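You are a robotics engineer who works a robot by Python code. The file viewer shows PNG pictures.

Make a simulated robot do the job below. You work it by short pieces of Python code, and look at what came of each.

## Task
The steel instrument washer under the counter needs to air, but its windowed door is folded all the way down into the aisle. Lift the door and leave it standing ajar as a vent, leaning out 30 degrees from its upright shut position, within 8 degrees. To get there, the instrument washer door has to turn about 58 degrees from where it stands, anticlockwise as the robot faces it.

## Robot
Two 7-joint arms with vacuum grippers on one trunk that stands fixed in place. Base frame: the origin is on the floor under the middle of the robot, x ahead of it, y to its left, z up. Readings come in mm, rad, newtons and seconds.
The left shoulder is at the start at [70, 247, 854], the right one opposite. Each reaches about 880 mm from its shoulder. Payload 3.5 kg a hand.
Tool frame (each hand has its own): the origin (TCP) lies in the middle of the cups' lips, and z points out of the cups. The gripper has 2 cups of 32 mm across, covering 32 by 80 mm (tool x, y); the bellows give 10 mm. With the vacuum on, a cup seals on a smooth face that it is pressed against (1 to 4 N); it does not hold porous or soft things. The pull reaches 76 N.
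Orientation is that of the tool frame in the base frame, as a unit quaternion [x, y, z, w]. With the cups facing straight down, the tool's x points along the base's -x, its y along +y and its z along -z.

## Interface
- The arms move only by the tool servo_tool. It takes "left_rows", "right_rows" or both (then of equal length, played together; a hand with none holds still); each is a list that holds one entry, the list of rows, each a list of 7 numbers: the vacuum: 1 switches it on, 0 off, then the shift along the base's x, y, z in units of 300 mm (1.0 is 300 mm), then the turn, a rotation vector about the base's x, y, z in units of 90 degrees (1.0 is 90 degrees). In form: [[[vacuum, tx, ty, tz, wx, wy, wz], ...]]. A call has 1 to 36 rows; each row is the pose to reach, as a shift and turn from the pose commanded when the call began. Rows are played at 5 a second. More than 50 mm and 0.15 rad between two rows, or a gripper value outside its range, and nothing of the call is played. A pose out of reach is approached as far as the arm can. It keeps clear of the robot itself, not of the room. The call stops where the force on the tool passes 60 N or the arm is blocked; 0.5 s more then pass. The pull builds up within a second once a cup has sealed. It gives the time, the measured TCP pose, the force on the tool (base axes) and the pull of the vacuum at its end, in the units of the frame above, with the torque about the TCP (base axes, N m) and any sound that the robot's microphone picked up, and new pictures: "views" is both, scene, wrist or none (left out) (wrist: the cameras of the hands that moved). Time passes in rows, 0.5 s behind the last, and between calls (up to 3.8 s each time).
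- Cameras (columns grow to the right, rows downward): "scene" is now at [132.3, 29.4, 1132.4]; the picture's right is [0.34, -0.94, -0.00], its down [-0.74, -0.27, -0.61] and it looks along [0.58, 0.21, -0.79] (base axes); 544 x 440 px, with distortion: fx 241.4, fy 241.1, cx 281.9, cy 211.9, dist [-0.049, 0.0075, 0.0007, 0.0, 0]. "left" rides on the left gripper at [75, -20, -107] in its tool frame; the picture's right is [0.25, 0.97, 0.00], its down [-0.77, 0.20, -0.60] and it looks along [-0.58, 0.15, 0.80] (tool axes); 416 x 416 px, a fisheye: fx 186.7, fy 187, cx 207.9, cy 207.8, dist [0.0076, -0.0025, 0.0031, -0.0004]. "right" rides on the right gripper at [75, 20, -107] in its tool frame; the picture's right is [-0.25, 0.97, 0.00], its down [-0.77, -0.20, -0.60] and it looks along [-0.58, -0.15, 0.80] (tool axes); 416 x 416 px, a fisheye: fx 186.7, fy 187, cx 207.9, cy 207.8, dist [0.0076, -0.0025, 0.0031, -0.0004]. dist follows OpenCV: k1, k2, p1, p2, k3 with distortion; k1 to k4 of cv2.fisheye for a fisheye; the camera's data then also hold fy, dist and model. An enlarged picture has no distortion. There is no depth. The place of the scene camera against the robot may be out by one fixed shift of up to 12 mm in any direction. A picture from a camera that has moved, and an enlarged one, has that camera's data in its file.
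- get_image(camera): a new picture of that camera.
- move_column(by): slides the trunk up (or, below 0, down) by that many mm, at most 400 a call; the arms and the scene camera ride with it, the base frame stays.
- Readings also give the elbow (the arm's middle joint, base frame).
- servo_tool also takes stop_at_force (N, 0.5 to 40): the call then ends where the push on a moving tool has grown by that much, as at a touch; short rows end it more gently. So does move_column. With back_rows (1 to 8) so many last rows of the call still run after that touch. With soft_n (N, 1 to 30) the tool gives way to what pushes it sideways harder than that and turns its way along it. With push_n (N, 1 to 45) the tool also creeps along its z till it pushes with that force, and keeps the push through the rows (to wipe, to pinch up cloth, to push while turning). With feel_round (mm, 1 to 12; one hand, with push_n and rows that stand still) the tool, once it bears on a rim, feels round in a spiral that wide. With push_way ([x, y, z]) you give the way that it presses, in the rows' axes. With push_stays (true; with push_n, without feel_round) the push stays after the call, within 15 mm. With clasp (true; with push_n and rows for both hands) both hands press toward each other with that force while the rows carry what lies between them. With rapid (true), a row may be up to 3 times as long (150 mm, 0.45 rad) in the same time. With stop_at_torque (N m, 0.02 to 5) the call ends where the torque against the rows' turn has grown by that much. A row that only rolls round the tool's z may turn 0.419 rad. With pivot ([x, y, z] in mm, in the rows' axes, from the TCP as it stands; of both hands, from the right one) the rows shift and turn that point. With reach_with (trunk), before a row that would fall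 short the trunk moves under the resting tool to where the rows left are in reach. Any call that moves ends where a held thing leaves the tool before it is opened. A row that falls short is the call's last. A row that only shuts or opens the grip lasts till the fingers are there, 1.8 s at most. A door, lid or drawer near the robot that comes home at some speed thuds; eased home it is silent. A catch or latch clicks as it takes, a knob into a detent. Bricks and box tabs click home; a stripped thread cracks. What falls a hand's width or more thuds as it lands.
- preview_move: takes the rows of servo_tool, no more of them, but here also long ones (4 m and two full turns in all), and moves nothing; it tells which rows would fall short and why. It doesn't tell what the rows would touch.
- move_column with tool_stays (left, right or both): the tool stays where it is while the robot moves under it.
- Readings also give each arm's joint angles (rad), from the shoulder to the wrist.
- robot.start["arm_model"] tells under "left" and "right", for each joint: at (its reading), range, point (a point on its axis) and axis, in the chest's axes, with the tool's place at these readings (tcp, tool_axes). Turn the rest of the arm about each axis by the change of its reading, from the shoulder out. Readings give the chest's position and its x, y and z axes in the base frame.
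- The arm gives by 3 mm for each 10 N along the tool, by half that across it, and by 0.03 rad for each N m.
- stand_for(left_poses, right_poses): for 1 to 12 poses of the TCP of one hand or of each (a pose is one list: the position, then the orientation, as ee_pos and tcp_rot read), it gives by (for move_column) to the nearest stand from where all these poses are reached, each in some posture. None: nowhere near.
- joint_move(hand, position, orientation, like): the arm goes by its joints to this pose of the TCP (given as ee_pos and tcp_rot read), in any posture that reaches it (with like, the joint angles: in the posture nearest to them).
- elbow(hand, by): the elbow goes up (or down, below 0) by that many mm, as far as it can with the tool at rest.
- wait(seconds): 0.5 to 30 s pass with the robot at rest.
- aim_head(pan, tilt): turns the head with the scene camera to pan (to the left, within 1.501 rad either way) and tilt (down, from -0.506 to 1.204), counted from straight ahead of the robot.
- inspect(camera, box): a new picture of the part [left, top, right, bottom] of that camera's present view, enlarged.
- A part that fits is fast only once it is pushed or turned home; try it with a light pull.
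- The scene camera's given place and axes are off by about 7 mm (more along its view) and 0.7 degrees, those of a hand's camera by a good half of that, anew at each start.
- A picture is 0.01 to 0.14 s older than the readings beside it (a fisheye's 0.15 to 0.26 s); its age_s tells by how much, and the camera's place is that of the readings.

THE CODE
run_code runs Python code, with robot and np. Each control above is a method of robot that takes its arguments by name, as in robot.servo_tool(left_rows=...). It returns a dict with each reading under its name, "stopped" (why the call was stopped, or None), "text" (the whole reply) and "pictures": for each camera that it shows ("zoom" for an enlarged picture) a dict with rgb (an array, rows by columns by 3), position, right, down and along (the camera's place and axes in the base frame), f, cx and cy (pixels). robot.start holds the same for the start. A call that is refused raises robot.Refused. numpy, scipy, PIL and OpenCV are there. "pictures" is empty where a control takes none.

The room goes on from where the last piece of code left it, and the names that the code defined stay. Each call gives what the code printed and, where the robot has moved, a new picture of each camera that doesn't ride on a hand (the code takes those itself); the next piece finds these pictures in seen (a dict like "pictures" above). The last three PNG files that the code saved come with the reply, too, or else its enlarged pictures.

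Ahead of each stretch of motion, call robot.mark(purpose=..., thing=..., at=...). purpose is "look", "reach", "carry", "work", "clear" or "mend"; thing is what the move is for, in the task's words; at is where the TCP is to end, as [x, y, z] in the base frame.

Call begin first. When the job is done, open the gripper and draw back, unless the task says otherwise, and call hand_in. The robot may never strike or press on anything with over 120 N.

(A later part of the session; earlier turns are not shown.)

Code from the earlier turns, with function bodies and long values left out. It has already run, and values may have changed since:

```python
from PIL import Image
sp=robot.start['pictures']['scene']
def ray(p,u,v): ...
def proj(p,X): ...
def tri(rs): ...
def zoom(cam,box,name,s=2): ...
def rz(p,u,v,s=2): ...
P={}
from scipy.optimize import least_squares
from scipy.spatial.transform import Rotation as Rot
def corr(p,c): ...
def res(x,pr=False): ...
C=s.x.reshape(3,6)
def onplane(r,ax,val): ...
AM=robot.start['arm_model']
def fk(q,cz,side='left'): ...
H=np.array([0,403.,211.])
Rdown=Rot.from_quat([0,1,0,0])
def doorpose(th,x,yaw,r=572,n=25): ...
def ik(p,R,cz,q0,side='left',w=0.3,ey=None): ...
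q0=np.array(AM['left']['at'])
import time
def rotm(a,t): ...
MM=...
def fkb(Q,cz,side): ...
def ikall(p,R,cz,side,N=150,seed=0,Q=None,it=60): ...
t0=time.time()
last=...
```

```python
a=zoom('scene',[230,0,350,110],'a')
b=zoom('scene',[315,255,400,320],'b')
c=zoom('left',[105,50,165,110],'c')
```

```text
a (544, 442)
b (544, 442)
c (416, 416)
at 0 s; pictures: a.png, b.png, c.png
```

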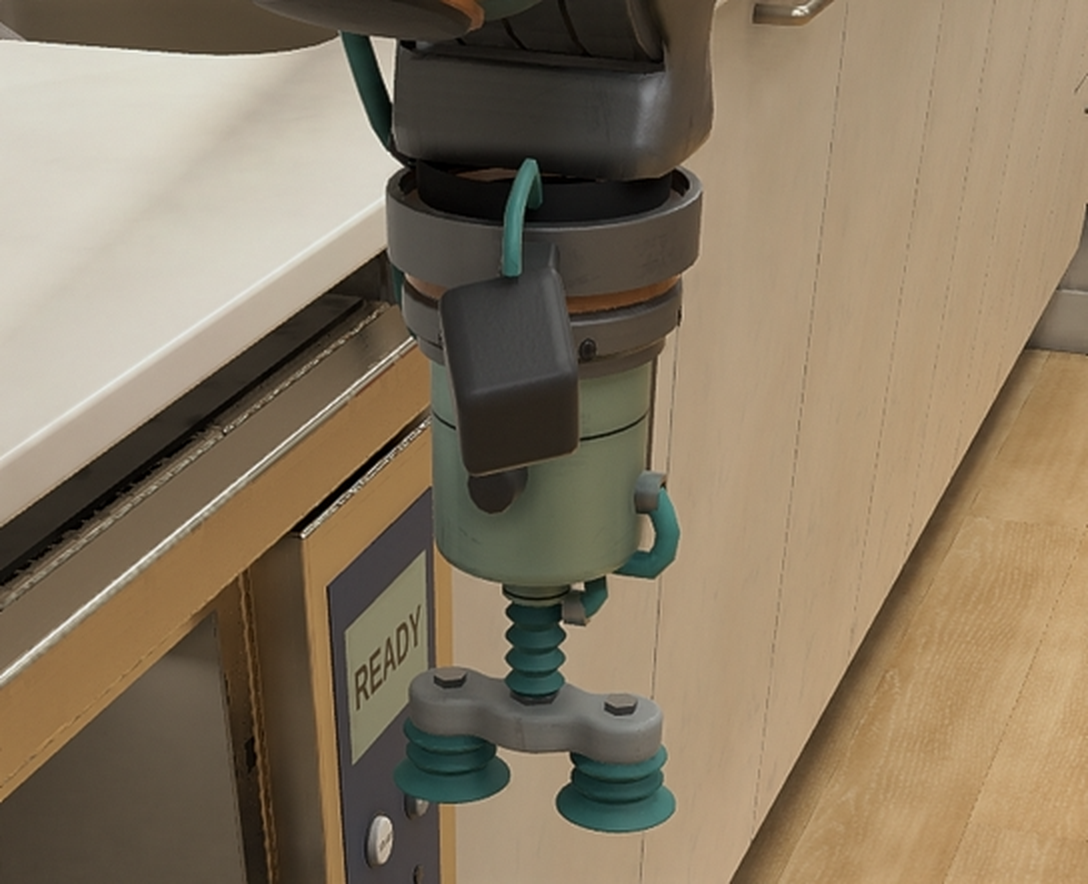

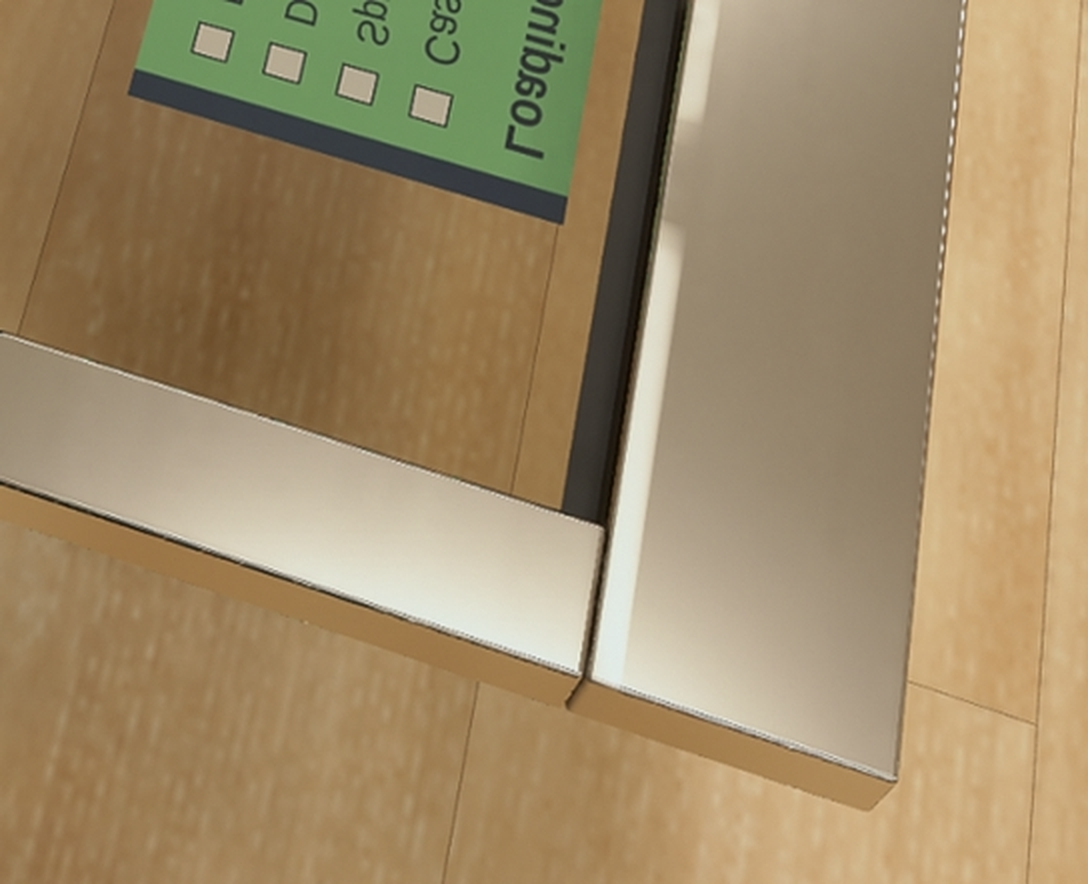

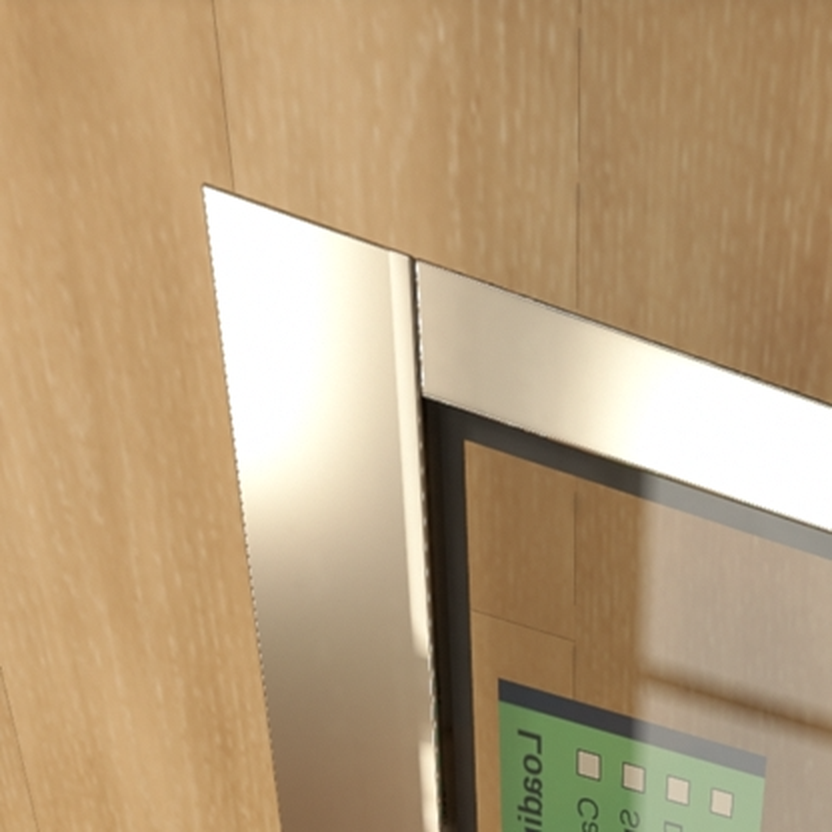

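```python
def outpose(th,x,yaw,r=572,n=-4,lean=0):
    t=np.radians(th);u=np.array([0,-np.sin(t),np.cos(t)]);nn=np.array([0,np.cos(t),np.sin(t)])
    return H+[x,0,0]+r*u+n*nn, Rot.from_rotvec([np.pi/2+t-np.radians(lean),0,0])*Rot.from_rotvec([0,0,np.radians(yaw)])*Rdown
print(outpose(30,560,0)[1].as_matrix().round(2))
czs=(510,560,610,660,710,760,810,854)
for x in (520,560,600,640,677):
    for th in (88,70,62,58,54,50):
        p,R=doorpose(th,x,90,580,25)
        print('in',x,th,[cz for cz in czs if len(ikall(p,R,cz,'right',N=80)[0])])
for x,r in ((520,572),(570,572),(620,572),(570,470)):
    for th in (65,60,55,45,30):
        p,R=outpose(th,x,0,r)
        print('out',x,r,th,[cz for cz in czs if len(ikall(p,R,cz,'right',N=80)[0])])
```

```text
[[-1.    0.    0.  ]
 [ 0.   -0.5   0.87]
 [ 0.    0.87  0.5 ]]
in 520 88 [510, 560, 610, 660, 710, 760, 810, 854]
in 520 70 [510, 560, 610, 660, 710, 760, 810, 854]
in 520 62 [510, 560, 610, 660, 710, 760, 810, 854]
in 520 58 [610, 660, 710, 760, 810, 854]
in 520 54 []
in 520 50 []
in 560 88 [510, 560, 610, 660, 710, 760, 810, 854]
in 560 70 [510, 560, 610, 660, 710, 760, 810, 854]
in 560 62 [560, 610, 660, 710, 760, 810, 854]
in 560 58 [710, 760, 810, 854]
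in 560 54 []
in 560 50 []
in 600 88 [510, 560, 610, 660, 710, 760, 810, 854]
in 600 70 [510, 560, 610, 660, 710, 760, 810, 854]
in 600 62 [610, 660, 710, 760, 810, 854]
in 600 58 [510]
in 600 54 []
in 600 50 []
in 640 88 [510, 560, 610, 660, 710, 760, 810]
in 640 70 [510, 560, 610, 660, 710, 760, 810, 854]
in 640 62 [510, 560, 810, 854]
in 640 58 [510, 560, 610, 660, 710, 760, 810, 854]
in 640 54 []
in 640 50 []
in 677 88 [510, 560, 610, 660, 710, 760]
in 677 70 [510, 560, 610, 660, 710, 760, 810, 854]
in 677 62 [510, 560, 610, 660, 710, 760, 810, 854]
in 677 58 [560, 610, 660, 710, 760, 810, 854]
in 677 54 [810, 854]
in 677 50 []
out 520 572 65 [510, 560, 610, 660, 710, 760]
out 520 572 60 [510, 560, 610, 660, 710, 760, 810]
out 520 572 55 [510, 560, 610, 660, 710, 760, 810, 854]
out 520 572 45 [510, 560, 610, 660, 710, 760, 810, 854]
out 520 572 30 [510, 560, 610, 660, 710, 760, 810, 854]
out 570 572 65 [510, 560, 610, 660, 710]
out 570 572 60 [510, 560, 610, 660, 710, 760]
out 570 572 55 [510, 560, 610, 660, 710, 760, 810, 854]
out 570 572 45 [510, 560, 610, 660, 710, 760, 810, 854]
out 570 572 30 [510, 560, 610, 660, 710, 760, 810, 854]
out 620 572 65 [510, 560, 610, 660]
out 620 572 60 [510, 560, 610, 660, 710]
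out 620 572 55 [510, 560, 610, 660, 710, 760]
out 620 572 45 [510, 560, 610, 660, 710, 760, 810, 854]
out 620 572 30 [510, 560, 610, 660, 710, 760, 810, 854]
out 570 470 65 [510, 560, 610, 660]
out 570 470 60 [510, 560, 610, 660, 710]
out 570 470 55 [510, 560, 610, 660, 710, 760]
out 570 470 45 [510, 560, 610, 660, 710, 760, 810, 854]
out 570 470 30 [510, 560, 610, 660, 710, 760, 810, 854]
at 0 s; pictures: none, as the robot has not moved
```

```python
spc=corr(sp,C[0])
for uv in ((476,263),(502,271),(474,237),(290,347),(440,40)): print(uv,onplane(ray(spc,*uv),2,0).round())
rgR=MM['right']['rg']
def marg(Q): return np.minimum(Q-rgR[:,0],rgR[:,1]-Q)[:,:6].min(1)
for cz in (560,620,680,740):
  for x in (540,600):
    print('cz',cz,'x',x)
    for nm,(p,R) in [('in88',doorpose(88,x,90,578)),('in64',doorpose(64,x,90,578)),('in60',doorpose(60,x,90,578)),('out64-40',outpose(64,x,-90,572,-44)),('out60',outpose(60,x,-90)),('out30',outpose(30,x,-90))]:
        Q,ps=ikall(p,R,cz,'right',N=200)
        if not len(Q): print('  ',nm,'none');continue
        i=marg(Q).argmax();print('  ',nm,marg(Q)[i].round(2),Q[i].round(2),ps[i,3].round(),ps[i,4].round())
```

```text
(476, 263) [ 991. -709.    0.]
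(502, 271) [ 987. -834.    0.]
(474, 237) [1164. -718.    0.]
(290, 347) [305.  75.   0.]
(440, 40) [4907. -738.    0.]
cz 560 x 540
   in88 0.66 [ 2.    0.26  0.68  1.71  0.8  -0.32 -1.76] [ 398. -318.  686.] [ 516. -160.  520.]
   in64 0.17 [ 2.41 -0.23  0.66  1.43  1.24 -0.91 -1.94] [ 317. -146.  800.] [483.  19. 691.]
   in60 0.03 [ 2.42 -0.37  0.61  1.25  1.44 -1.02 -2.16] [ 306. -102.  788.] [485.  62. 703.]
   out64-40 0.35 [ 0.55  0.34  2.22  1.28 -1.08 -1.25  1.99] [ 267. -342.  276.] [ 473. -198.  216.]
   out60 0.53 [ 0.71  0.47  2.04  1.52 -0.91 -0.98  1.74] [ 297. -384.  319.] [ 476. -202.  286.]
   out30 0.78 [ 1.6   0.38  1.56  1.64 -0.56 -0.25  1.75] [ 413. -349.  569.] [ 521. -114.  569.]
cz 560 x 600
   in88 0.6 [ 1.92  0.2   0.7   1.42  0.85 -0.44 -1.91] [ 410. -297.  660.] [ 569. -154.  516.]
   in64 0.05 [ 2.24 -0.35  0.48  1.03  1.39 -1.02 -2.26] [ 345. -110.  744.] [549.  33. 676.]
   in60 none
   out64-40 0.13 [ 0.64  0.15  2.44  0.96 -1.   -1.45  2.09] [ 303. -280.  289.] [ 533. -183.  226.]
   out60 0.41 [ 0.77  0.32  2.15  1.22 -0.9  -1.11  1.88] [ 324. -334.  323.] [ 534. -188.  288.]
   out30 0.69 [ 1.54  0.29  1.66  1.38 -0.48 -0.44  1.78] [ 421. -320.  551.] [ 568. -108.  568.]
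cz 620 x 540
   in88 0.66 [ 1.85  0.26  0.71  1.63  0.8  -0.22 -1.8 ] [ 413. -318.  694.] [ 523. -161.  522.]
   in64 0.21 [ 2.28 -0.19  0.72  1.47  1.25 -0.76 -1.84] [ 347. -159.  829.] [489.  15. 702.]
   in60 0.09 [ 2.32 -0.31  0.69  1.34  1.37 -0.87 -1.98] [ 331. -119.  829.] [486.  55. 718.]
   out64-40 0.12 [ 0.47  0.17  2.45  1.07 -1.03 -1.53  2.06] [ 251. -288.  313.] [ 472. -182.  233.]
   out60 0.47 [ 0.62  0.38  2.09  1.36 -0.96 -1.15  1.8 ] [ 280. -356.  351.] [ 471. -191.  293.]
   out30 0.78 [ 1.37  0.38  1.72  1.66 -0.41 -0.34  1.56] [ 408. -349.  556.] [ 514. -115.  573.]
cz 620 x 600
   in88 0.59 [ 1.79  0.18  0.7   1.34  0.83 -0.37 -1.94] [ 421. -293.  674.] [ 574. -155.  518.]
   in64 0.11 [ 2.16 -0.29  0.58  1.11  1.33 -0.85 -2.11] [ 365. -127.  784.] [550.  27. 690.]
   in60 none
   out64-40 0.14 [ 0.83  0.22  2.38  0.63  1.   -1.86  0.23] [ 346. -304.  398.] [ 583. -269.  303.]
   out60 0.31 [ 0.69  0.21  2.26  1.03 -0.95 -1.32  1.95] [ 311. -297.  360.] [ 530. -175.  298.]
   out30 0.69 [ 1.39  0.29  1.72  1.4  -0.44 -0.5   1.65] [ 416. -320.  563.] [ 563. -109.  573.]
cz 680 x 540
   in88 0.64 [ 1.7   0.24  0.71  1.52  0.78 -0.15 -1.85] [ 422. -312.  703.] [ 528. -161.  523.]
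   in64 0.23 [ 2.15 -0.17  0.74  1.48  1.24 -0.63 -1.77] [ 373. -164.  852.] [495.  13. 710.]
   in60 0.1 [ 2.21 -0.3   0.7   1.39  1.29 -0.76 -1.85] [ 353. -123.  862.] [488.  51. 728.]
   out64-40 0.16 [ 0.61  0.28  2.41  0.83  0.84 -1.82  0.3 ] [ 290. -324.  408.] [ 518. -270.  300.]
   out60 0.36 [ 0.54  0.24  2.21  1.11 -1.08 -1.37  1.97] [ 268. -307.  387.] [ 470. -171.  301.]
   out30 0.77 [ 1.32  0.37  1.6   1.63 -0.53 -0.39  1.52] [ 403. -348.  595.] [ 510. -114.  575.]
cz 680 x 600
   in88 0.56 [ 1.65  0.16  0.7   1.23  0.8  -0.32 -1.98] [ 427. -284.  684.] [ 578. -155.  519.]
   in64 0.14 [ 2.04 -0.26  0.63  1.12  1.31 -0.71 -2.03] [ 385. -136.  811.] [554.  24. 700.]
   in60 none
   out64-40 0.09 [ 0.74  0.13  2.46  0.48  0.33 -1.91  0.84] [ 328. -272.  432.] [ 545. -246.  296.]
   out60 0.21 [ 0.88  0.18  2.35  0.61  1.14 -1.8   0.06] [ 357. -290.  469.] [ 595. -246.  382.]
   out30 0.69 [ 1.31  0.29  1.66  1.37 -0.5  -0.56  1.6 ] [ 410. -318.  592.] [ 559. -107.  575.]
cz 740 x 540
   in88 0.64 [ 1.52  0.24  0.78  1.37  0.81 -0.09 -1.96] [ 421. -310.  702.] [ 534. -162.  523.]
   in64 0.23 [ 2.01 -0.17  0.75  1.45  1.24 -0.51 -1.74] [ 395. -166.  868.] [503.  13. 716.]
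   in60 0.13 [ 2.06 -0.27  0.74  1.36  1.33 -0.62 -1.8 ] [ 380. -131.  878.] [496.  51. 736.]
   out64-40 0.04 [ 0.59  0.16  2.41  0.56  0.26 -1.97  0.81] [ 286. -282.  456.] [ 488. -245.  300.]
   out60 0.2 [ 0.71  0.25  2.3   0.78  1.11 -1.8  -0.02] [ 314. -311.  486.] [ 541. -246.  382.]
   out30 0.76 [ 1.18  0.36  1.64  1.58 -0.48 -0.5   1.41] [ 390. -343.  609.] [ 504. -113.  580.]
cz 740 x 600
   in88 0.56 [ 1.45  0.16  0.84  1.03  0.88 -0.24 -2.13] [ 421. -279.  678.] [ 585. -155.  521.]
   in64 0.14 [ 1.92 -0.26  0.62  1.1   1.26 -0.63 -1.97] [ 398. -137.  833.] [558.  21. 706.]
   in60 0.03 [ 1.92 -0.37  0.61  0.93  1.44 -0.7  -2.12] [ 386. -101.  827.] [557.  62. 725.]
   out64-40 none
   out60 0.19 [ 0.76  0.14  2.38  0.55  0.51 -1.82  0.62] [ 332. -275.  497.] [ 556. -233.  376.]
   out30 0.67 [ 1.18  0.27  1.71  1.31 -0.46 -0.66  1.49] [ 398. -311.  610.] [ 553. -106.  582.]
at 0 s; pictures: none, as the robot has not moved
```

```python
st=robot.start
cmd={s:(np.array(st[s+'_ee_pos'],float),Rot.from_quat(st[s+'_tcp_rot'])) for s in ('left','right')}
def rows_from(side,poses,vac):
    p0,R0=cmd[side];vs=vac if hasattr(vac,'__len__') else [vac]*len(poses)
    return [[[float(v)]+[float(a) for a in (p-p0)/300]+[float(a) for a in (R*R0.inv()).as_rotvec()/(np.pi/2)] for v,(p,R) in zip(vs,poses)]]
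def ease(n):
    t=np.arange(1,n+1)/n;return 0.35*t+0.65*(3*t*t-2*t**3)
def line(a,b,n):
    rv=(b[1]*a[1].inv()).as_rotvec();return [(a[0]+(b[0]-a[0])*s,Rot.from_rotvec(rv*s)*a[1]) for s in ease(n)]
GX,GR=535,575
pg,Rg=doorpose(88,GX,90,GR,25);print(pg)
for lp in ((400,235,880),(385,235,860),(370,235,840),(385,235,900)):
    q,e=ik(np.array(lp,float),Rdown,854,q0);print(lp,round(e,1),q.round(2),fk(q,854)[2][3].round())
Lp=line(cmd['left'],(np.array([385.,235,878]),Rdown),16)
Rp=line(cmd['right'],(pg+[0,0,235+50],Rg),16)
print(robot.preview_move(left_rows=rows_from('left',Lp,0),right_rows=rows_from('right',Rp,0))['text'])
f=lambda pr:list(map(float,pr[0]))+list(map(float,pr[1].as_quat()))
print(robot.stand_for(right_poses=[f(doorpose(t,GX,90,GR)) for t in (88,75,61)]+[f(outpose(61,GX,90,572,-40))]+[f(outpose(t,GX,90)) for t in (61,45,30)])['text'])
```

```text
[ 535.         -170.77723812  256.05198128]
(400, 235, 880) 0.0 [ 2.96  0.47  0.64  2.08  0.97 -0.97 -0.24] [ 154.  392. 1171.]
(385, 235, 860) 0.0 [ 2.96  0.51  0.66  2.17  0.94 -0.91 -0.17] [ 153.  405. 1165.]
(370, 235, 840) 0.0 [ 2.96  0.54  0.67  2.26  0.91 -0.86 -0.1 ] [ 152.  415. 1160.]
(385, 235, 900) 0.0 [ 2.96  0.52  0.76  2.07  1.12 -1.01 -0.29] [ 151.  406. 1165.]
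every row is in reach
by: None
at 0 s; pictures: scene
```

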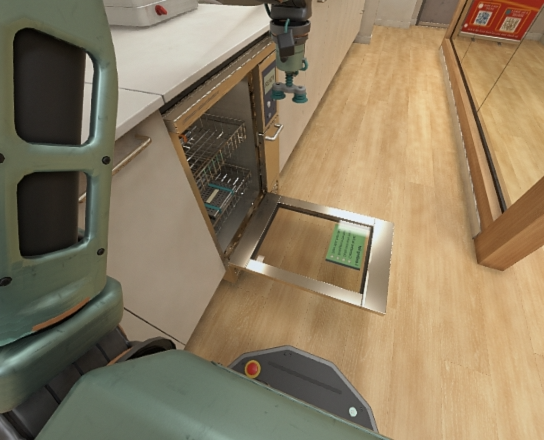

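```python
for x in (535,580):
  for nm,pr in [('in88',doorpose(88,x,90,GR)),('in64',doorpose(64,x,90,GR)),('in61',doorpose(61,x,90,GR)),('in58',doorpose(58,x,90,GR)),('in56',doorpose(56,x,90,GR)),('out65',outpose(65,x,90)),('out61',outpose(61,x,90)),('out57',outpose(57,x,90)),('out52',outpose(52,x,90)),('out45',outpose(45,x,90)),('out30',outpose(30,x,90))]:
    print(x,nm,robot.stand_for(right_poses=[f(pr)])['text'])
for dq in ([.28,0,0,0,0,0,0],[.28,0,0,-.25,0,0,0],[.2,0,0,.8,0,.6,0],[.25,0,0,.95,0,.7,0]):
    a,b,ps=fk(q0+dq,620);print(dq,a.round(),b[:,2].round(2),ps[3].round(),ps[5].round())
```

```text
535 in88 by: -200.0
535 in64 by: 0.0
535 in61 by: 0.0
535 in58 by: 0.0
535 in56 by: 0.0
535 out65 by: -300.0
535 out61 by: -300.0
535 out57 by: -200.0
535 out52 by: -200.0
535 out45 by: -100.0
535 out30 by: 0.0
580 in88 by: -200.0
580 in64 by: 0.0
580 in61 by: 0.0
580 in58 by: 0.0
580 in56 by: 100.0
580 out65 by: -300.0
580 out61 by: -300.0
580 out57 by: -300.0
580 out52 by: -300.0
580 out45 by: -200.0
580 out30 by: -200.0
[0.28, 0, 0, 0, 0, 0, 0] [576. 198. 791.] [ 0.28  0.   -0.96] [190. 229. 958.] [523. 198. 974.]
[0.28, 0, 0, -0.25, 0, 0, 0] [604. 193. 892.] [ 0.5  -0.02 -0.86] [190. 229. 958.] [ 509.  198. 1056.]
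[0.2, 0, 0, 0.8, 0, 0.6, 0] [442. 218. 509.] [ 0.    0.03 -1.  ] [216. 229. 947.] [442. 211. 699.]
[0.25, 0, 0, 0.95, 0, 0.7, 0] [400. 223. 495.] [ 0.    0.04 -1.  ] [200. 229. 954.] [399. 216. 685.]
at 0 s; pictures: scene
```

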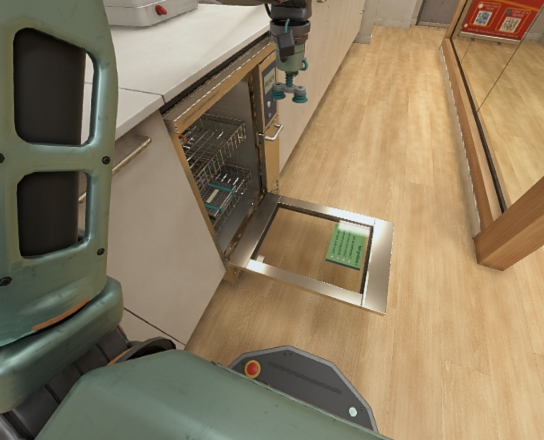

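```python
for x in (525,560):
  for t in (66,64,62,60):
    a=[f(doorpose(88,x,90,GR)),f(doorpose(t,x,90,GR))]
    b=[f(outpose(t,x,90)),f(outpose(30,x,90))]
    print(x,t,robot.stand_for(right_poses=a)['text'],robot.stand_for(right_poses=a+b)['text'],robot.stand_for(right_poses=b+[f(outpose(t,x,90,572,-34))])['text'])
```

```text
525 66 by: None by: None by: -300.0
525 64 by: None by: None by: -300.0
525 62 by: None by: None by: -300.0
525 60 by: 0.0 by: None by: -300.0
560 66 by: 0.0 by: None by: -300.0
560 64 by: 0.0 by: None by: -300.0
560 62 by: 0.0 by: None by: -300.0
560 60 by: 0.0 by: None by: -300.0
at 0 s; pictures: scene
```

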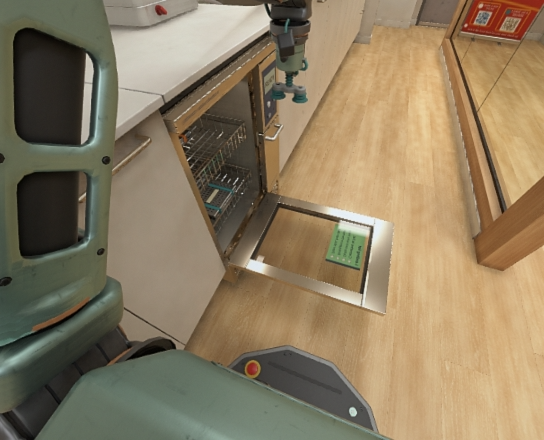

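```python
def orbit(th,x,phi,r,n):
    p,R=doorpose(th,x,90,r,n);return p,Rot.from_rotvec([np.radians(phi),0,0])*R
print((orbit(60,0,180,0,0)[1]*outpose(60,0,90)[1].inv()).magnitude())
for x in (540,580):
  for te in (58,55):
    path=[doorpose(88,x,90,GR,85),doorpose(88,x,90,GR,18)]+[doorpose(t,x,90,GR) for t in (80,72,66,62,60,te)]
    path+=[orbit(te,x,*a) for a in ((5,GR+10,45),(25,630,55),(60,660,40),(90,665,10),(120,660,-25),(150,630,-45),(170,590,-40),(180,572,-4))]
    path+=[outpose(t,x,90) for t in (52,48,44,37,30)]
    print(x,te,robot.preview_move(right_rows=rows_from('right',path,0))['text'],'\n')
```

```text
2.775557561562891e-16
540 58 every row is in reach 

540 55 right hand would fall short: row 8 (row 8: joint 2, 5 at its end (1 is at the shoulder); short by 5.0 mm and 0.017 rad; another posture of the arm reaches the last pose; with reach_with the robot looks for a place from which the rows are in reach) 

580 58 right hand would fall short: row 15, 16, 17 (row 15: the arm is stretched; short by 21.0 mm and 0.192 rad; another posture of the arm reaches the last pose; with reach_with the robot looks for a place from which the rows are in reach) 

580 55 right hand would fall short: row 8, 16 (row 8: joint 2, 5 at its end (1 is at the shoulder); short by 27.0 mm and 0.052 rad; another posture of the arm reaches the last pose; with reach_with the robot looks for a place from which the rows are in reach)
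at 0 s; pictures: scene
```

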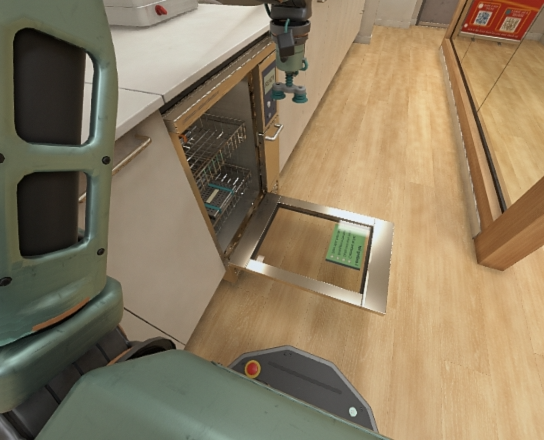

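```python
GX,GR=540,574
def go(poses,vac,**k):
    r=robot.servo_tool(right_rows=rows_from('right',poses,vac),**k)
    if r['stopped'] or 'soft_n' in k: cmd['right']=(np.array(r['right_ee_pos'],float),Rot.from_quat(r['right_tcp_rot']))
    else: cmd['right']=poses[-1]
    print('\n'.join(l for l in r['text'].split('\n') if not l.startswith('left_') and not l.startswith('chest axes')))
    if 'right' in r['pictures']: Image.fromarray(r['pictures']['right']['rgb']).resize((832,832),Image.LANCZOS).save('right.png')
    return r
pre=doorpose(88,GX,90,GR,25+28)
robot.mark(purpose='reach',thing='instrument washer door',at=[float(v) for v in doorpose(88,GX,90,GR,25)[0]])
r1=go(line(cmd['right'],pre,18),0,views='wrist')
pw=corr(r1['pictures']['right'],C[2])
for k in ('tip near','seam tip near','win tip near','win tip far','card2','card'): print(k,proj(pw,P[k])*2+.5)
```

```text
time_s: 4.1
right_ee_pos: [539.7, -168.3, 281.7]
right_tcp_rot: [0.708, -0.706, 0.01, 0.011]
right_wrist_force: [-0.5, 0.8, -0.1]
right_moment: [-0.03, 0.0, -0.01]
right_pull: 0.0
right_joint angles: [1.457, -0.218, -0.096, 1.169, -0.042, -0.3, -1.335]
right_elbow: [414.3, -174.1, 783.3]
right joints allow a turn about the tool's z of: [6.109, -1.92]
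trunk travel left (down, up): [-349.0, 491.0]
chest position: [-1.0, -0.3, 854.1]
head pan, tilt: [0.346, 0.911]
tip near [567.13742042 246.96779672]
seam tip near [574.79545364 415.33385689]
win tip near [484.83007399 434.94664985]
win tip far [ 88.52807177 502.87195584]
card2 [319.25658753 468.82532522]
card [387.03177775 577.17398456]
at 4 s; pictures: scene, right.png
```

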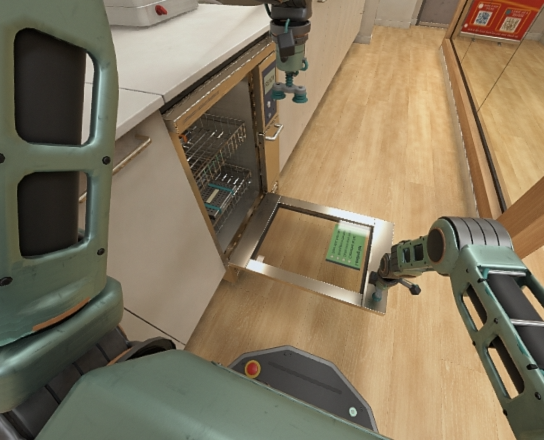

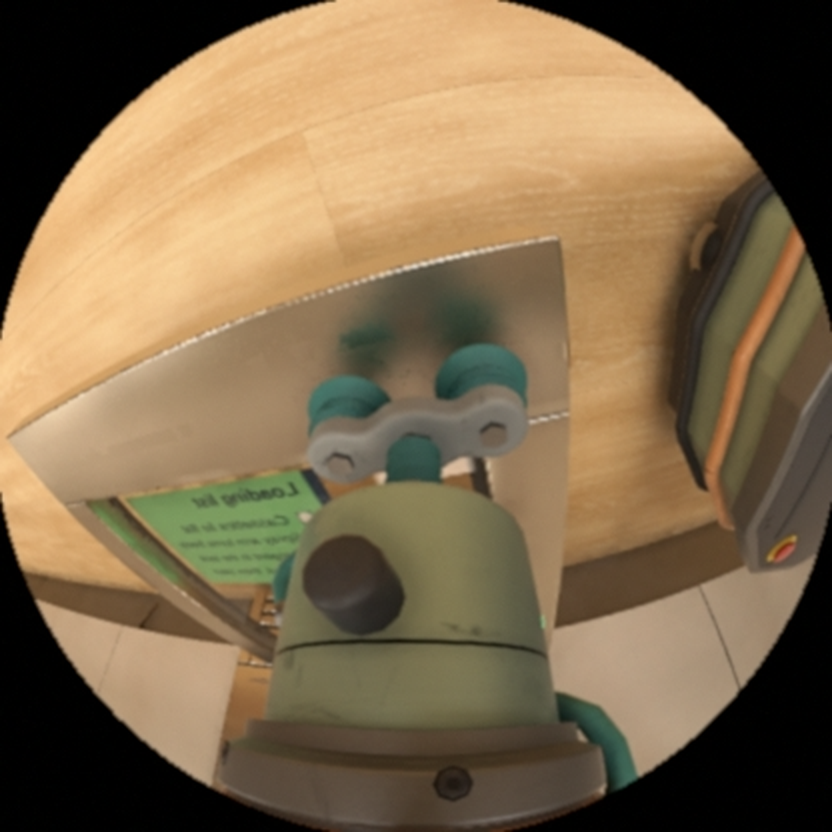

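```python
for n,uv in (('tip near',(560,237)),('seam',(569,414)),('tip far',(8,436))): print(n,onplane(rz(pw,*uv),2,256).round(1))
r2=go([doorpose(88,GX,90,GR,n) for n in (48,43,38,34,31,28,25,22,19,16,13)],1,stop_at_force=4,views='wrist')
```

```text
tip near [ 474.  -213.1  256. ]
seam [ 475.4 -130.7  256. ]
tip far [ 889.5 -211.8  256. ]
time_s: 5.9
right_ee_pos: [538.2, -170.1, 259.4]
right_tcp_rot: [0.708, -0.706, 0.01, 0.013]
right_wrist_force: [1.1, -0.4, -0.9]
right_moment: [-0.07, -0.03, -0.02]
right_pull: 75.7
right_joint angles: [1.384, -0.211, -0.11, 1.08, -0.038, -0.318, -1.335]
right_elbow: [409.2, -174.7, 756.7]
right joints allow a turn about the tool's z of: [6.283, -2.094]
trunk travel left (down, up): [-349.0, 491.0]
chest position: [-0.8, -0.4, 854.0]
head pan, tilt: [0.346, 0.911]
stopped in row 7 (right hand): the force on the tool changed by as much as was asked; the commanded pose now lies on the row's line, as far along as the tool got
at 6 s; pictures: scene, right.png
```

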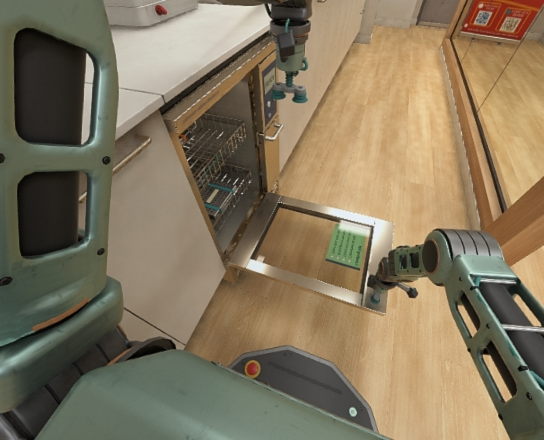

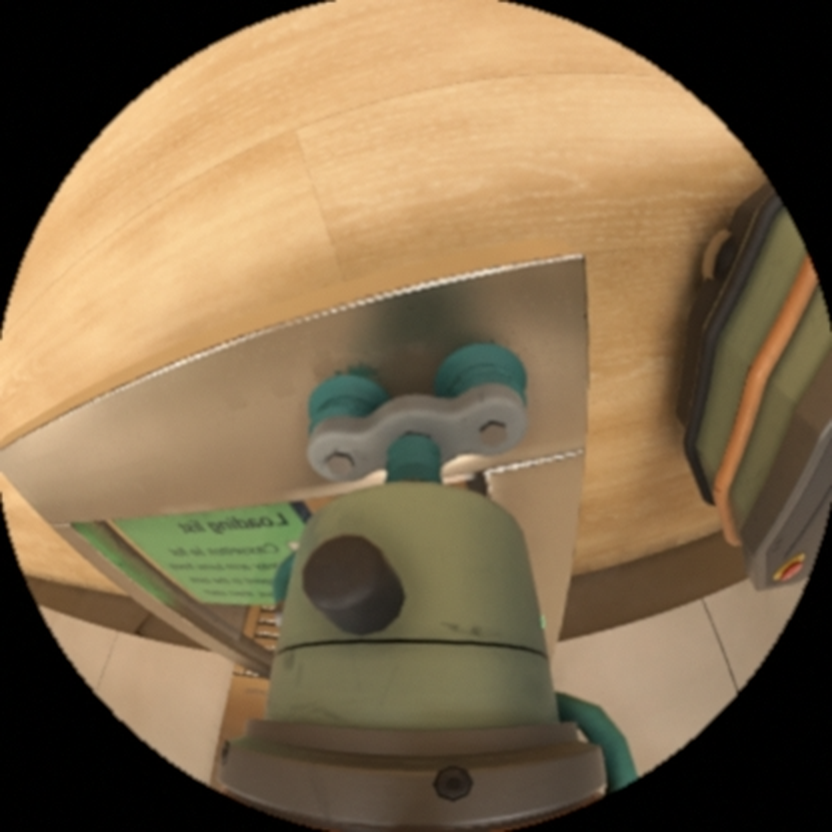

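```python
H=np.array([0,402.,214.])
g0=cmd['right']
def arc(g,d):
    Rr=Rot.from_rotvec([-np.radians(d),0,0]);return H+Rr.apply(g[0]-H),Rr*g[1]
print(robot.preview_move(right_rows=rows_from('right',[arc(g0,d) for d in range(2,34,1)],1))['text'])
robot.mark(purpose='work',thing='instrument washer door',at=[float(v) for v in arc(g0,31)[0]])
r3=go([arc(g0,14*s) for s in ease(12)],1,views='wrist')
print(arc(g0,14)[0])
```

```text
right hand would fall short: row 32 (row 32: joint 2, 5 at its end (1 is at the shoulder); short by 5.0 mm and 0.017 rad; the last pose is in reach with the trunk moved by 200.0 mm; with reach_with the robot looks for a place from which the rows are in reach)
time_s: 8.8
right_ee_pos: [538.9, -140.6, 397.9]
right_tcp_rot: [0.702, -0.698, 0.099, 0.098]
right_wrist_force: [0.9, 3.3, -15.1]
right_moment: [-0.16, 0.04, -0.03]
right_pull: 74.7
right_joint angles: [1.735, -0.269, 0.229, 1.396, 0.489, -0.379, -1.44]
right_elbow: [415.0, -145.4, 878.8]
right joints allow a turn about the tool's z of: [5.061, -1.745]
trunk travel left (down, up): [-349.0, 491.0]
chest position: [0.5, 1.7, 854.4]
head pan, tilt: [0.346, 0.911]
[ 538.2        -142.12293094  396.45494245]
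at 9 s; pictures: scene, right.png
```

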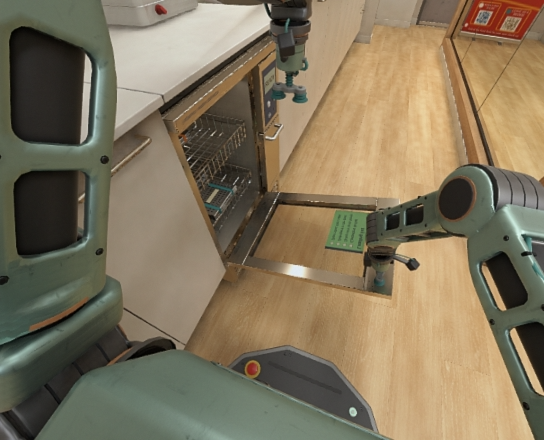

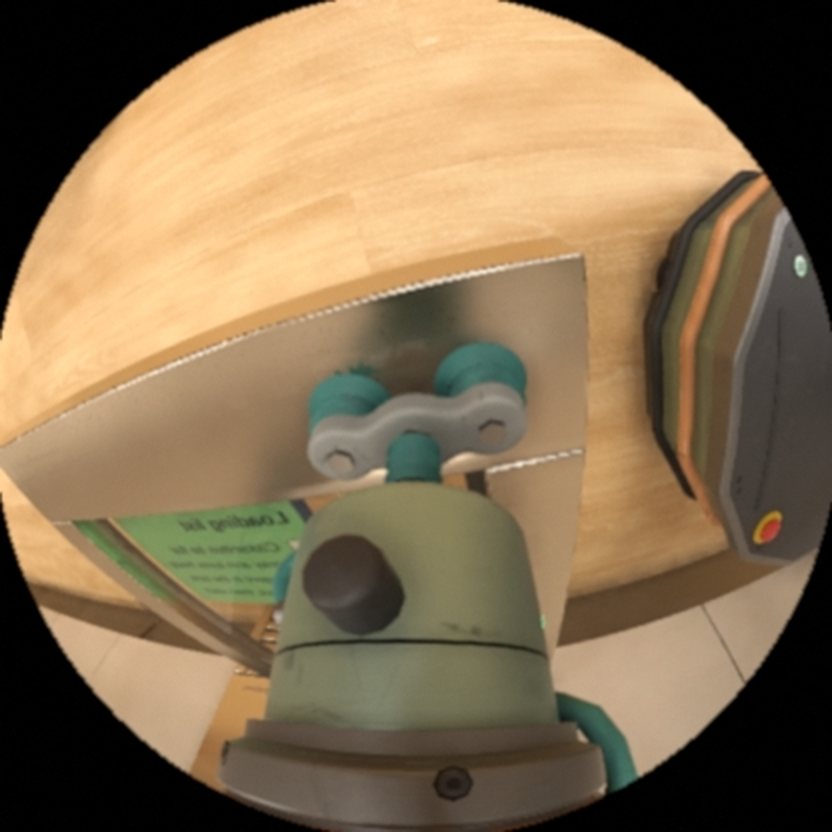

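```python
r4=go([arc(g0,14+17.3*s) for s in ease(14)],1,views='wrist')
def comp(r,th):
    t=np.radians(th);F=np.array(r['right_wrist_force']);print('radial',round(F@[0,-np.sin(t),np.cos(t)],1),'normal',round(F@[0,np.cos(t),np.sin(t)],1))
print(arc(g0,31.3)[0]);comp(r3,74);comp(r4,56.7)
```

```text
time_s: 11.9
right_ee_pos: [538.3, -59.2, 550.4]
right_tcp_rot: [0.678, -0.675, 0.204, 0.205]
right_wrist_force: [-6.0, 5.5, -18.6]
right_moment: [-0.14, -0.14, -0.1]
right_pull: 75.2
right_joint angles: [1.84, -0.417, 0.632, 1.157, 1.33, -0.585, -1.794]
right_elbow: [384.6, -88.9, 914.6]
right joints allow a turn about the tool's z of: [4.887, -1.222]
trunk travel left (down, up): [-349.0, 491.0]
chest position: [0.4, 1.9, 853.5]
head pan, tilt: [0.346, 0.911]
[538.2        -63.24972904 550.00931479]
radial -7.3 normal -13.6
radial -14.8 normal -12.5
at 12 s; pictures: scene, right.png
```

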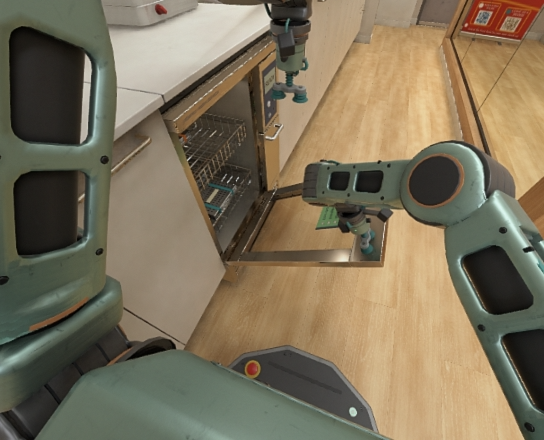

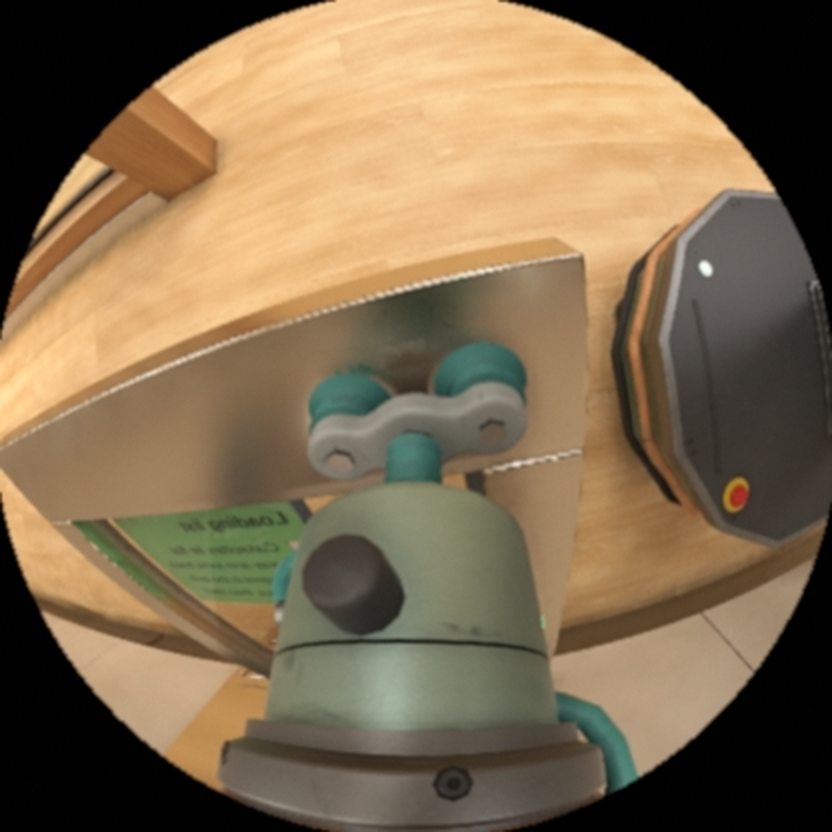

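```python
def UN(th):
    t=np.radians(th);return np.array([0,-np.sin(t),np.cos(t)]),np.array([0,np.cos(t),np.sin(t)])
u,n=UN(56.7);g1=cmd['right']
tg=g1[0]-6*n-2.5*u
robot.mark(purpose='work',thing='instrument washer door',at=[float(v) for v in tg])
r5=go([(g1[0]+(tg-g1[0])*s,g1[1]) for s in (.5,1)],1)
comp(r5,56.7);d=np.array(r5['right_ee_pos'])-r4['right_ee_pos'];print(d@u,d@n)
a=zoom('scene',[290,180,410,290],'a')
```

```text
time_s: 12.5
right_ee_pos: [538.3, -59.3, 550.3]
right_tcp_rot: [0.678, -0.675, 0.204, 0.205]
right_wrist_force: [-5.5, 4.3, -3.6]
right_moment: [-0.12, 0.04, 0.0]
right_pull: 75.6
right_joint angles: [1.836, -0.421, 0.627, 1.15, 1.33, -0.588, -1.798]
right_elbow: [383.6, -84.3, 912.7]
right joints allow a turn about the tool's z of: [4.887, -1.222]
trunk travel left (down, up): [-349.0, 491.0]
chest position: [-0.6, 1.2, 853.1]
head pan, tilt: [0.346, 0.911]
radial -5.6 normal -0.6
0.028678454336996628 -0.13848301793665607
a (544, 442)
at 12 s; pictures: scene, a.png
```

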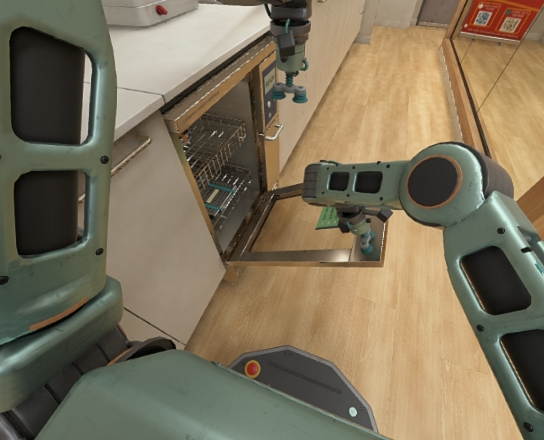

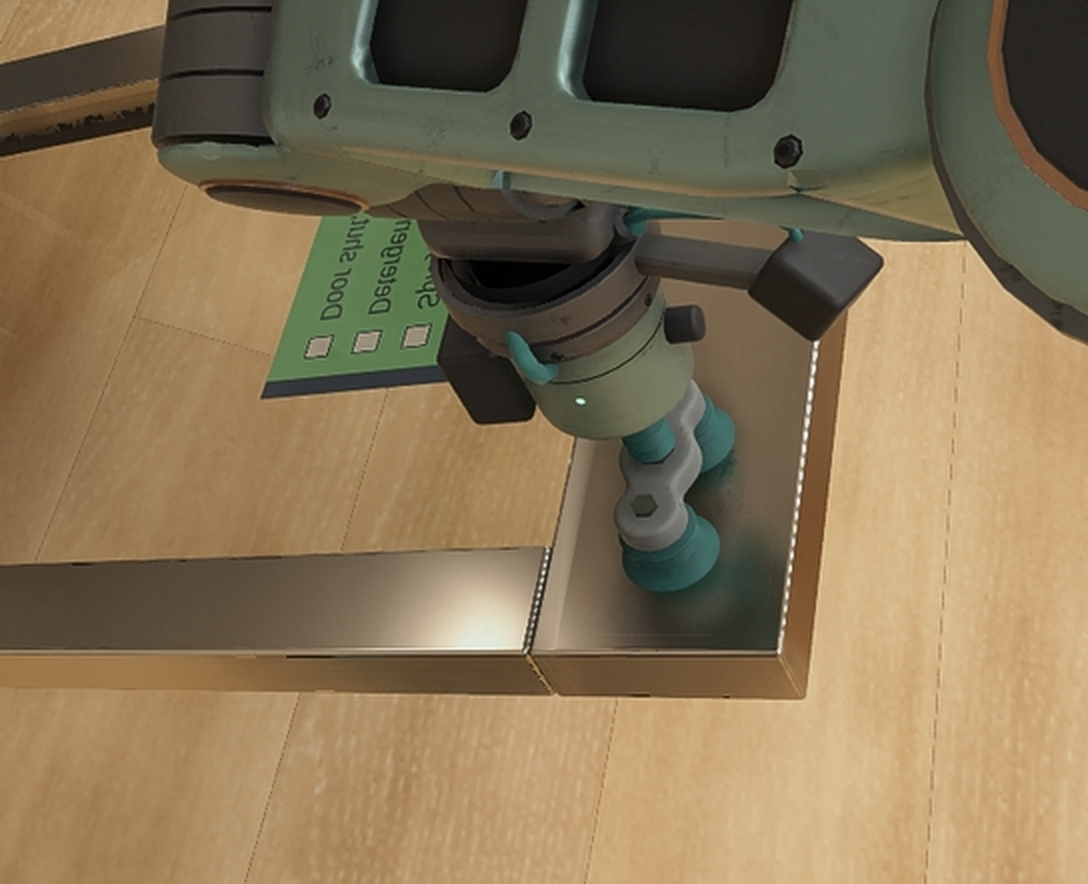

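```python
from scipy.interpolate import PchipInterpolator
H=np.array([0,400.,209.]);TH=56.4
u,n=UN(TH);c=cmd['right'];r0=(c[0]-H)@u;n0=(c[0]-H)@n;print(r0,n0,(c[1]*orbit(TH,0,0,0,0)[1].inv()).as_rotvec())
# row, x, phi, r, n
K=np.array([(0,538,0,r0,n0),(2,538,0,r0,n0+1),(4,538,5,r0+5,44),(7,537,22,603,60),(11,535,50,645,54),(16,532,88,662,15),(21,529,124,660,-24),(25,527,150,628,-40),(29,525,172,590,-36),(32,525,180,576,-18)])
sp_=PchipInterpolator(K[:,0],K[:,1:])
orb=[orbit(TH,*sp_(i)) for i in range(1,33)]
print(robot.preview_move(right_rows=rows_from('right',orb+[outpose(t,525,90,575,1) for t in (TH,50,40,30)],0))['text'])
```

```text
572.0308305771421 21.688588488449472 [0.0076136  0.00509792 0.00011035]
every row is in reach
at 12 s; pictures: scene
```

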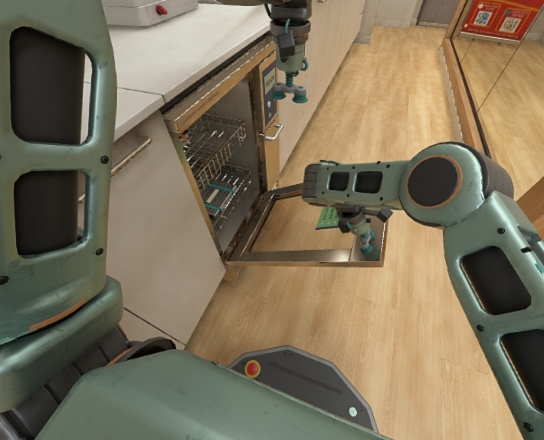

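```python
cmd['right']=(np.array(r5['right_ee_pos'],float)-3*n,cmd['right'][1])
c=cmd['right'];r0=(c[0]-H)@u;n0=(c[0]-H)@n
K=np.array([(0,538,0,r0,n0),(2,538,0,r0,n0+3),(4,538,5,r0+5,48),(7,537,22,603,63),(11,535,50,645,57),(16,532,88,662,17),(21,529,124,660,-22),(25,527,150,628,-40),(29,525,172,590,-36),(32,525,180,576,-18)])
sp_=PchipInterpolator(K[:,0],K[:,1:])
orb=[orbit(TH,*sp_(i)) for i in range(1,33)]
pv=robot.preview_move(right_rows=rows_from('right',orb,0))['text'];print(pv)
if 'every row' in pv:
    robot.mark(purpose='reach',thing='instrument washer door',at=[float(v) for v in outpose(TH,525,90,575,1)[0]])
    r6=go(orb[:21],0,views='wrist');print(orb[20][0],orb[20][1].as_quat())
```

```text
every row is in reach
time_s: 17.2
right_ee_pos: [532.7, -165.2, 555.5]
right_tcp_rot: [-0.497, 0.498, 0.502, 0.503]
right_wrist_force: [0.2, -0.4, -0.7]
right_moment: [0.02, -0.02, 0.03]
right_pull: 0.1
right_joint angles: [1.108, 0.869, 1.316, 1.424, -0.325, -1.007, -1.953]
right_elbow: [294.7, -499.8, 736.2]
right joints allow a turn about the tool's z of: [5.76, -1.571]
trunk travel left (down, up): [-349.0, 491.0]
chest position: [-0.3, 1.6, 855.9]
head pan, tilt: [0.346, 0.911]
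[ 529.         -161.90263295  555.9141552 ] [-0.49825163  0.49825163  0.50174228  0.50174228]
at 17 s; pictures: scene, right.png
```

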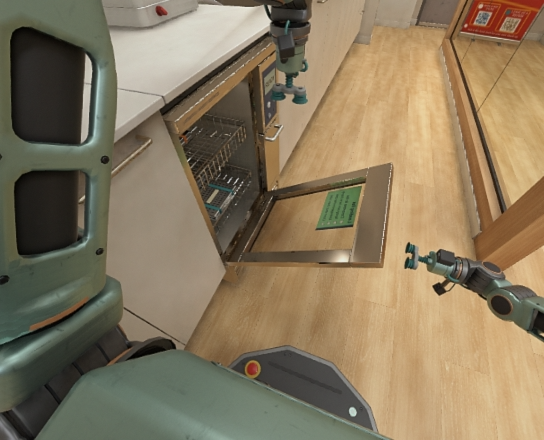

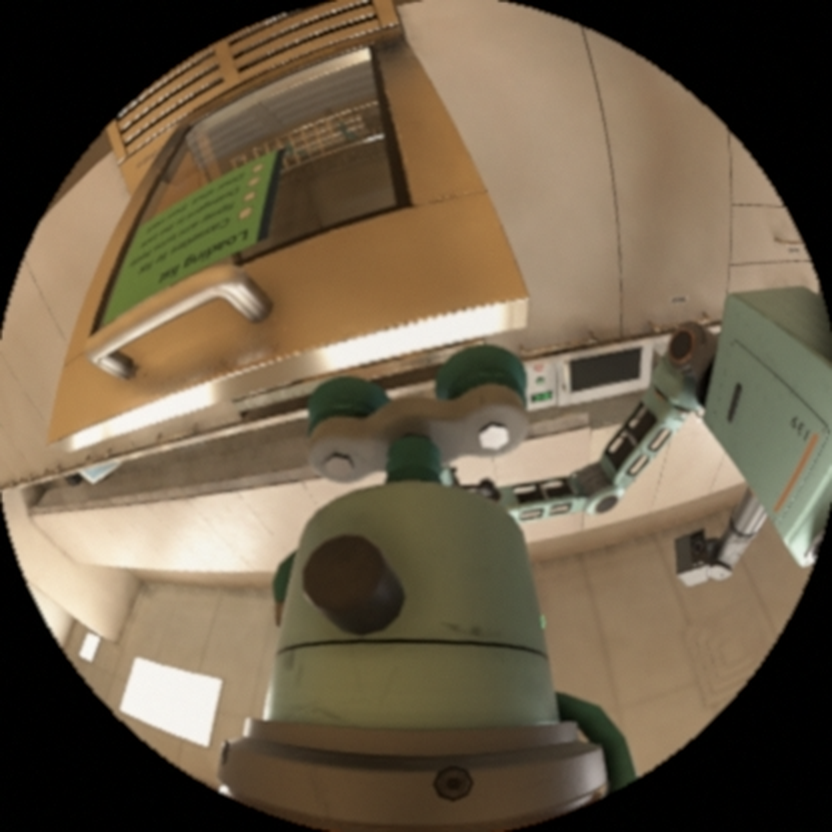

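```python
pw=corr(robot.get_image(camera='right')['pictures']['right'],C[2])
def ondoor(r,th,nn):
    u,n=UN(th);o,d=r;X=o+d*(nn-(o-H)@n)/(d@n);return np.array([X[0],(X-H)@u])
for nm,uv,nn in (('corner out',(526,299),2),('corner in',(525,328),30),('seam',(487,189),2),('win',(411,206),2),('handle foot',(257,309),2),('foot edge',(271,303),2),('handle foot2',(122,369),2),('far corner',(50,443),2)):
    X=onplane(rz(pw,*uv),0,474)
    print(nm,ondoor(rz(pw,*uv),TH,nn).round(1),'| on x=474:',round((X-H)@u,1),round((X-H)@n,1))
```

```text
corner out [476.3 607.5] | on x=474: 600.8 11.9
corner in [475.6 607.3] | on x=474: 602.8 37.8
seam [473.8 519.7] | on x=474: 520.6 1.3
win [521.9 520.4] | on x=474: 1421.7 -719.5
handle foot [624.1 567.5] | on x=474: 756.4 -199.6
foot edge [614.  566.8] | on x=474: 761.4 -204.7
handle foot2 [760.  568.8] | on x=474: 730.1 -171.8
far corner [885.2 608.2] | on x=474: 718.9 -164.0
at 17 s; pictures: none, as the robot has not moved
```

```python
cmd['right']=(np.array(r6['right_ee_pos'],float),cmd['right'][1]);c=cmd['right']
K=np.array([(0,c[0][0],124,(c[0]-H)@u,(c[0]-H)@n),(4,531,148,628,-38),(8,529,171,586,-32),(11,528,180,570,-14)])
sp_=PchipInterpolator(K[:,0],K[:,1:]);orb2=[orbit(TH,*sp_(i)) for i in range(1,12)]
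touch=[outpose(TH,528,90,570,nn) for nn in (-10,-6,-3,0,3,6,9,12,15)]
pv=robot.preview_move(right_rows=rows_from('right',orb2+touch+[outpose(t,528,90,570,5) for t in (52,48,44,40,35,29)],0))['text'];print(pv)
if 'every row' in pv:
    robot.mark(purpose='reach',thing='instrument washer door',at=[float(v) for v in outpose(TH,528,90,570,2)[0]])
    r7=go(orb2,0)
    if not r7['stopped']: r8=go(touch,1,stop_at_force=4,views='wrist')
```

```text
every row is in reach
time_s: 19.9
right_ee_pos: [526.1, -81.8, 513.8]
right_tcp_rot: [-0.202, 0.208, 0.678, 0.675]
right_wrist_force: [-0.6, -0.8, 0.4]
right_moment: [0.0, -0.02, -0.02]
right_pull: 0.2
right_joint angles: [0.517, 0.086, 2.386, 0.585, -0.248, -1.869, -1.932]
right_elbow: [267.7, -256.0, 553.6]
right joints allow a turn about the tool's z of: [1.571, -1.396]
trunk travel left (down, up): [-349.0, 491.0]
chest position: [0.8, 0.2, 853.6]
head pan, tilt: [0.346, 0.911]
time_s: 21.2
right_ee_pos: [526.2, -75.9, 520.9]
right_tcp_rot: [-0.202, 0.206, 0.679, 0.675]
right_wrist_force: [-1.2, 3.0, 0.8]
right_moment: [0.1, -0.12, 0.12]
right_pull: 75.7
right_joint angles: [0.504, 0.093, 2.379, 0.639, -0.264, -1.833, -1.922]
right_elbow: [262.1, -258.2, 551.4]
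right joints allow a turn about the tool's z of: [1.745, -1.396]
trunk travel left (down, up): [-350.0, 490.0]
chest position: [0.9, -0.0, 853.6]
head pan, tilt: [0.346, 0.911]
stopped in row 4 (right hand): the force on the tool changed by as much as was asked; the commanded pose now lies on the row's line, as far along as the tool got
at 21 s; pictures: scene, right.png
```

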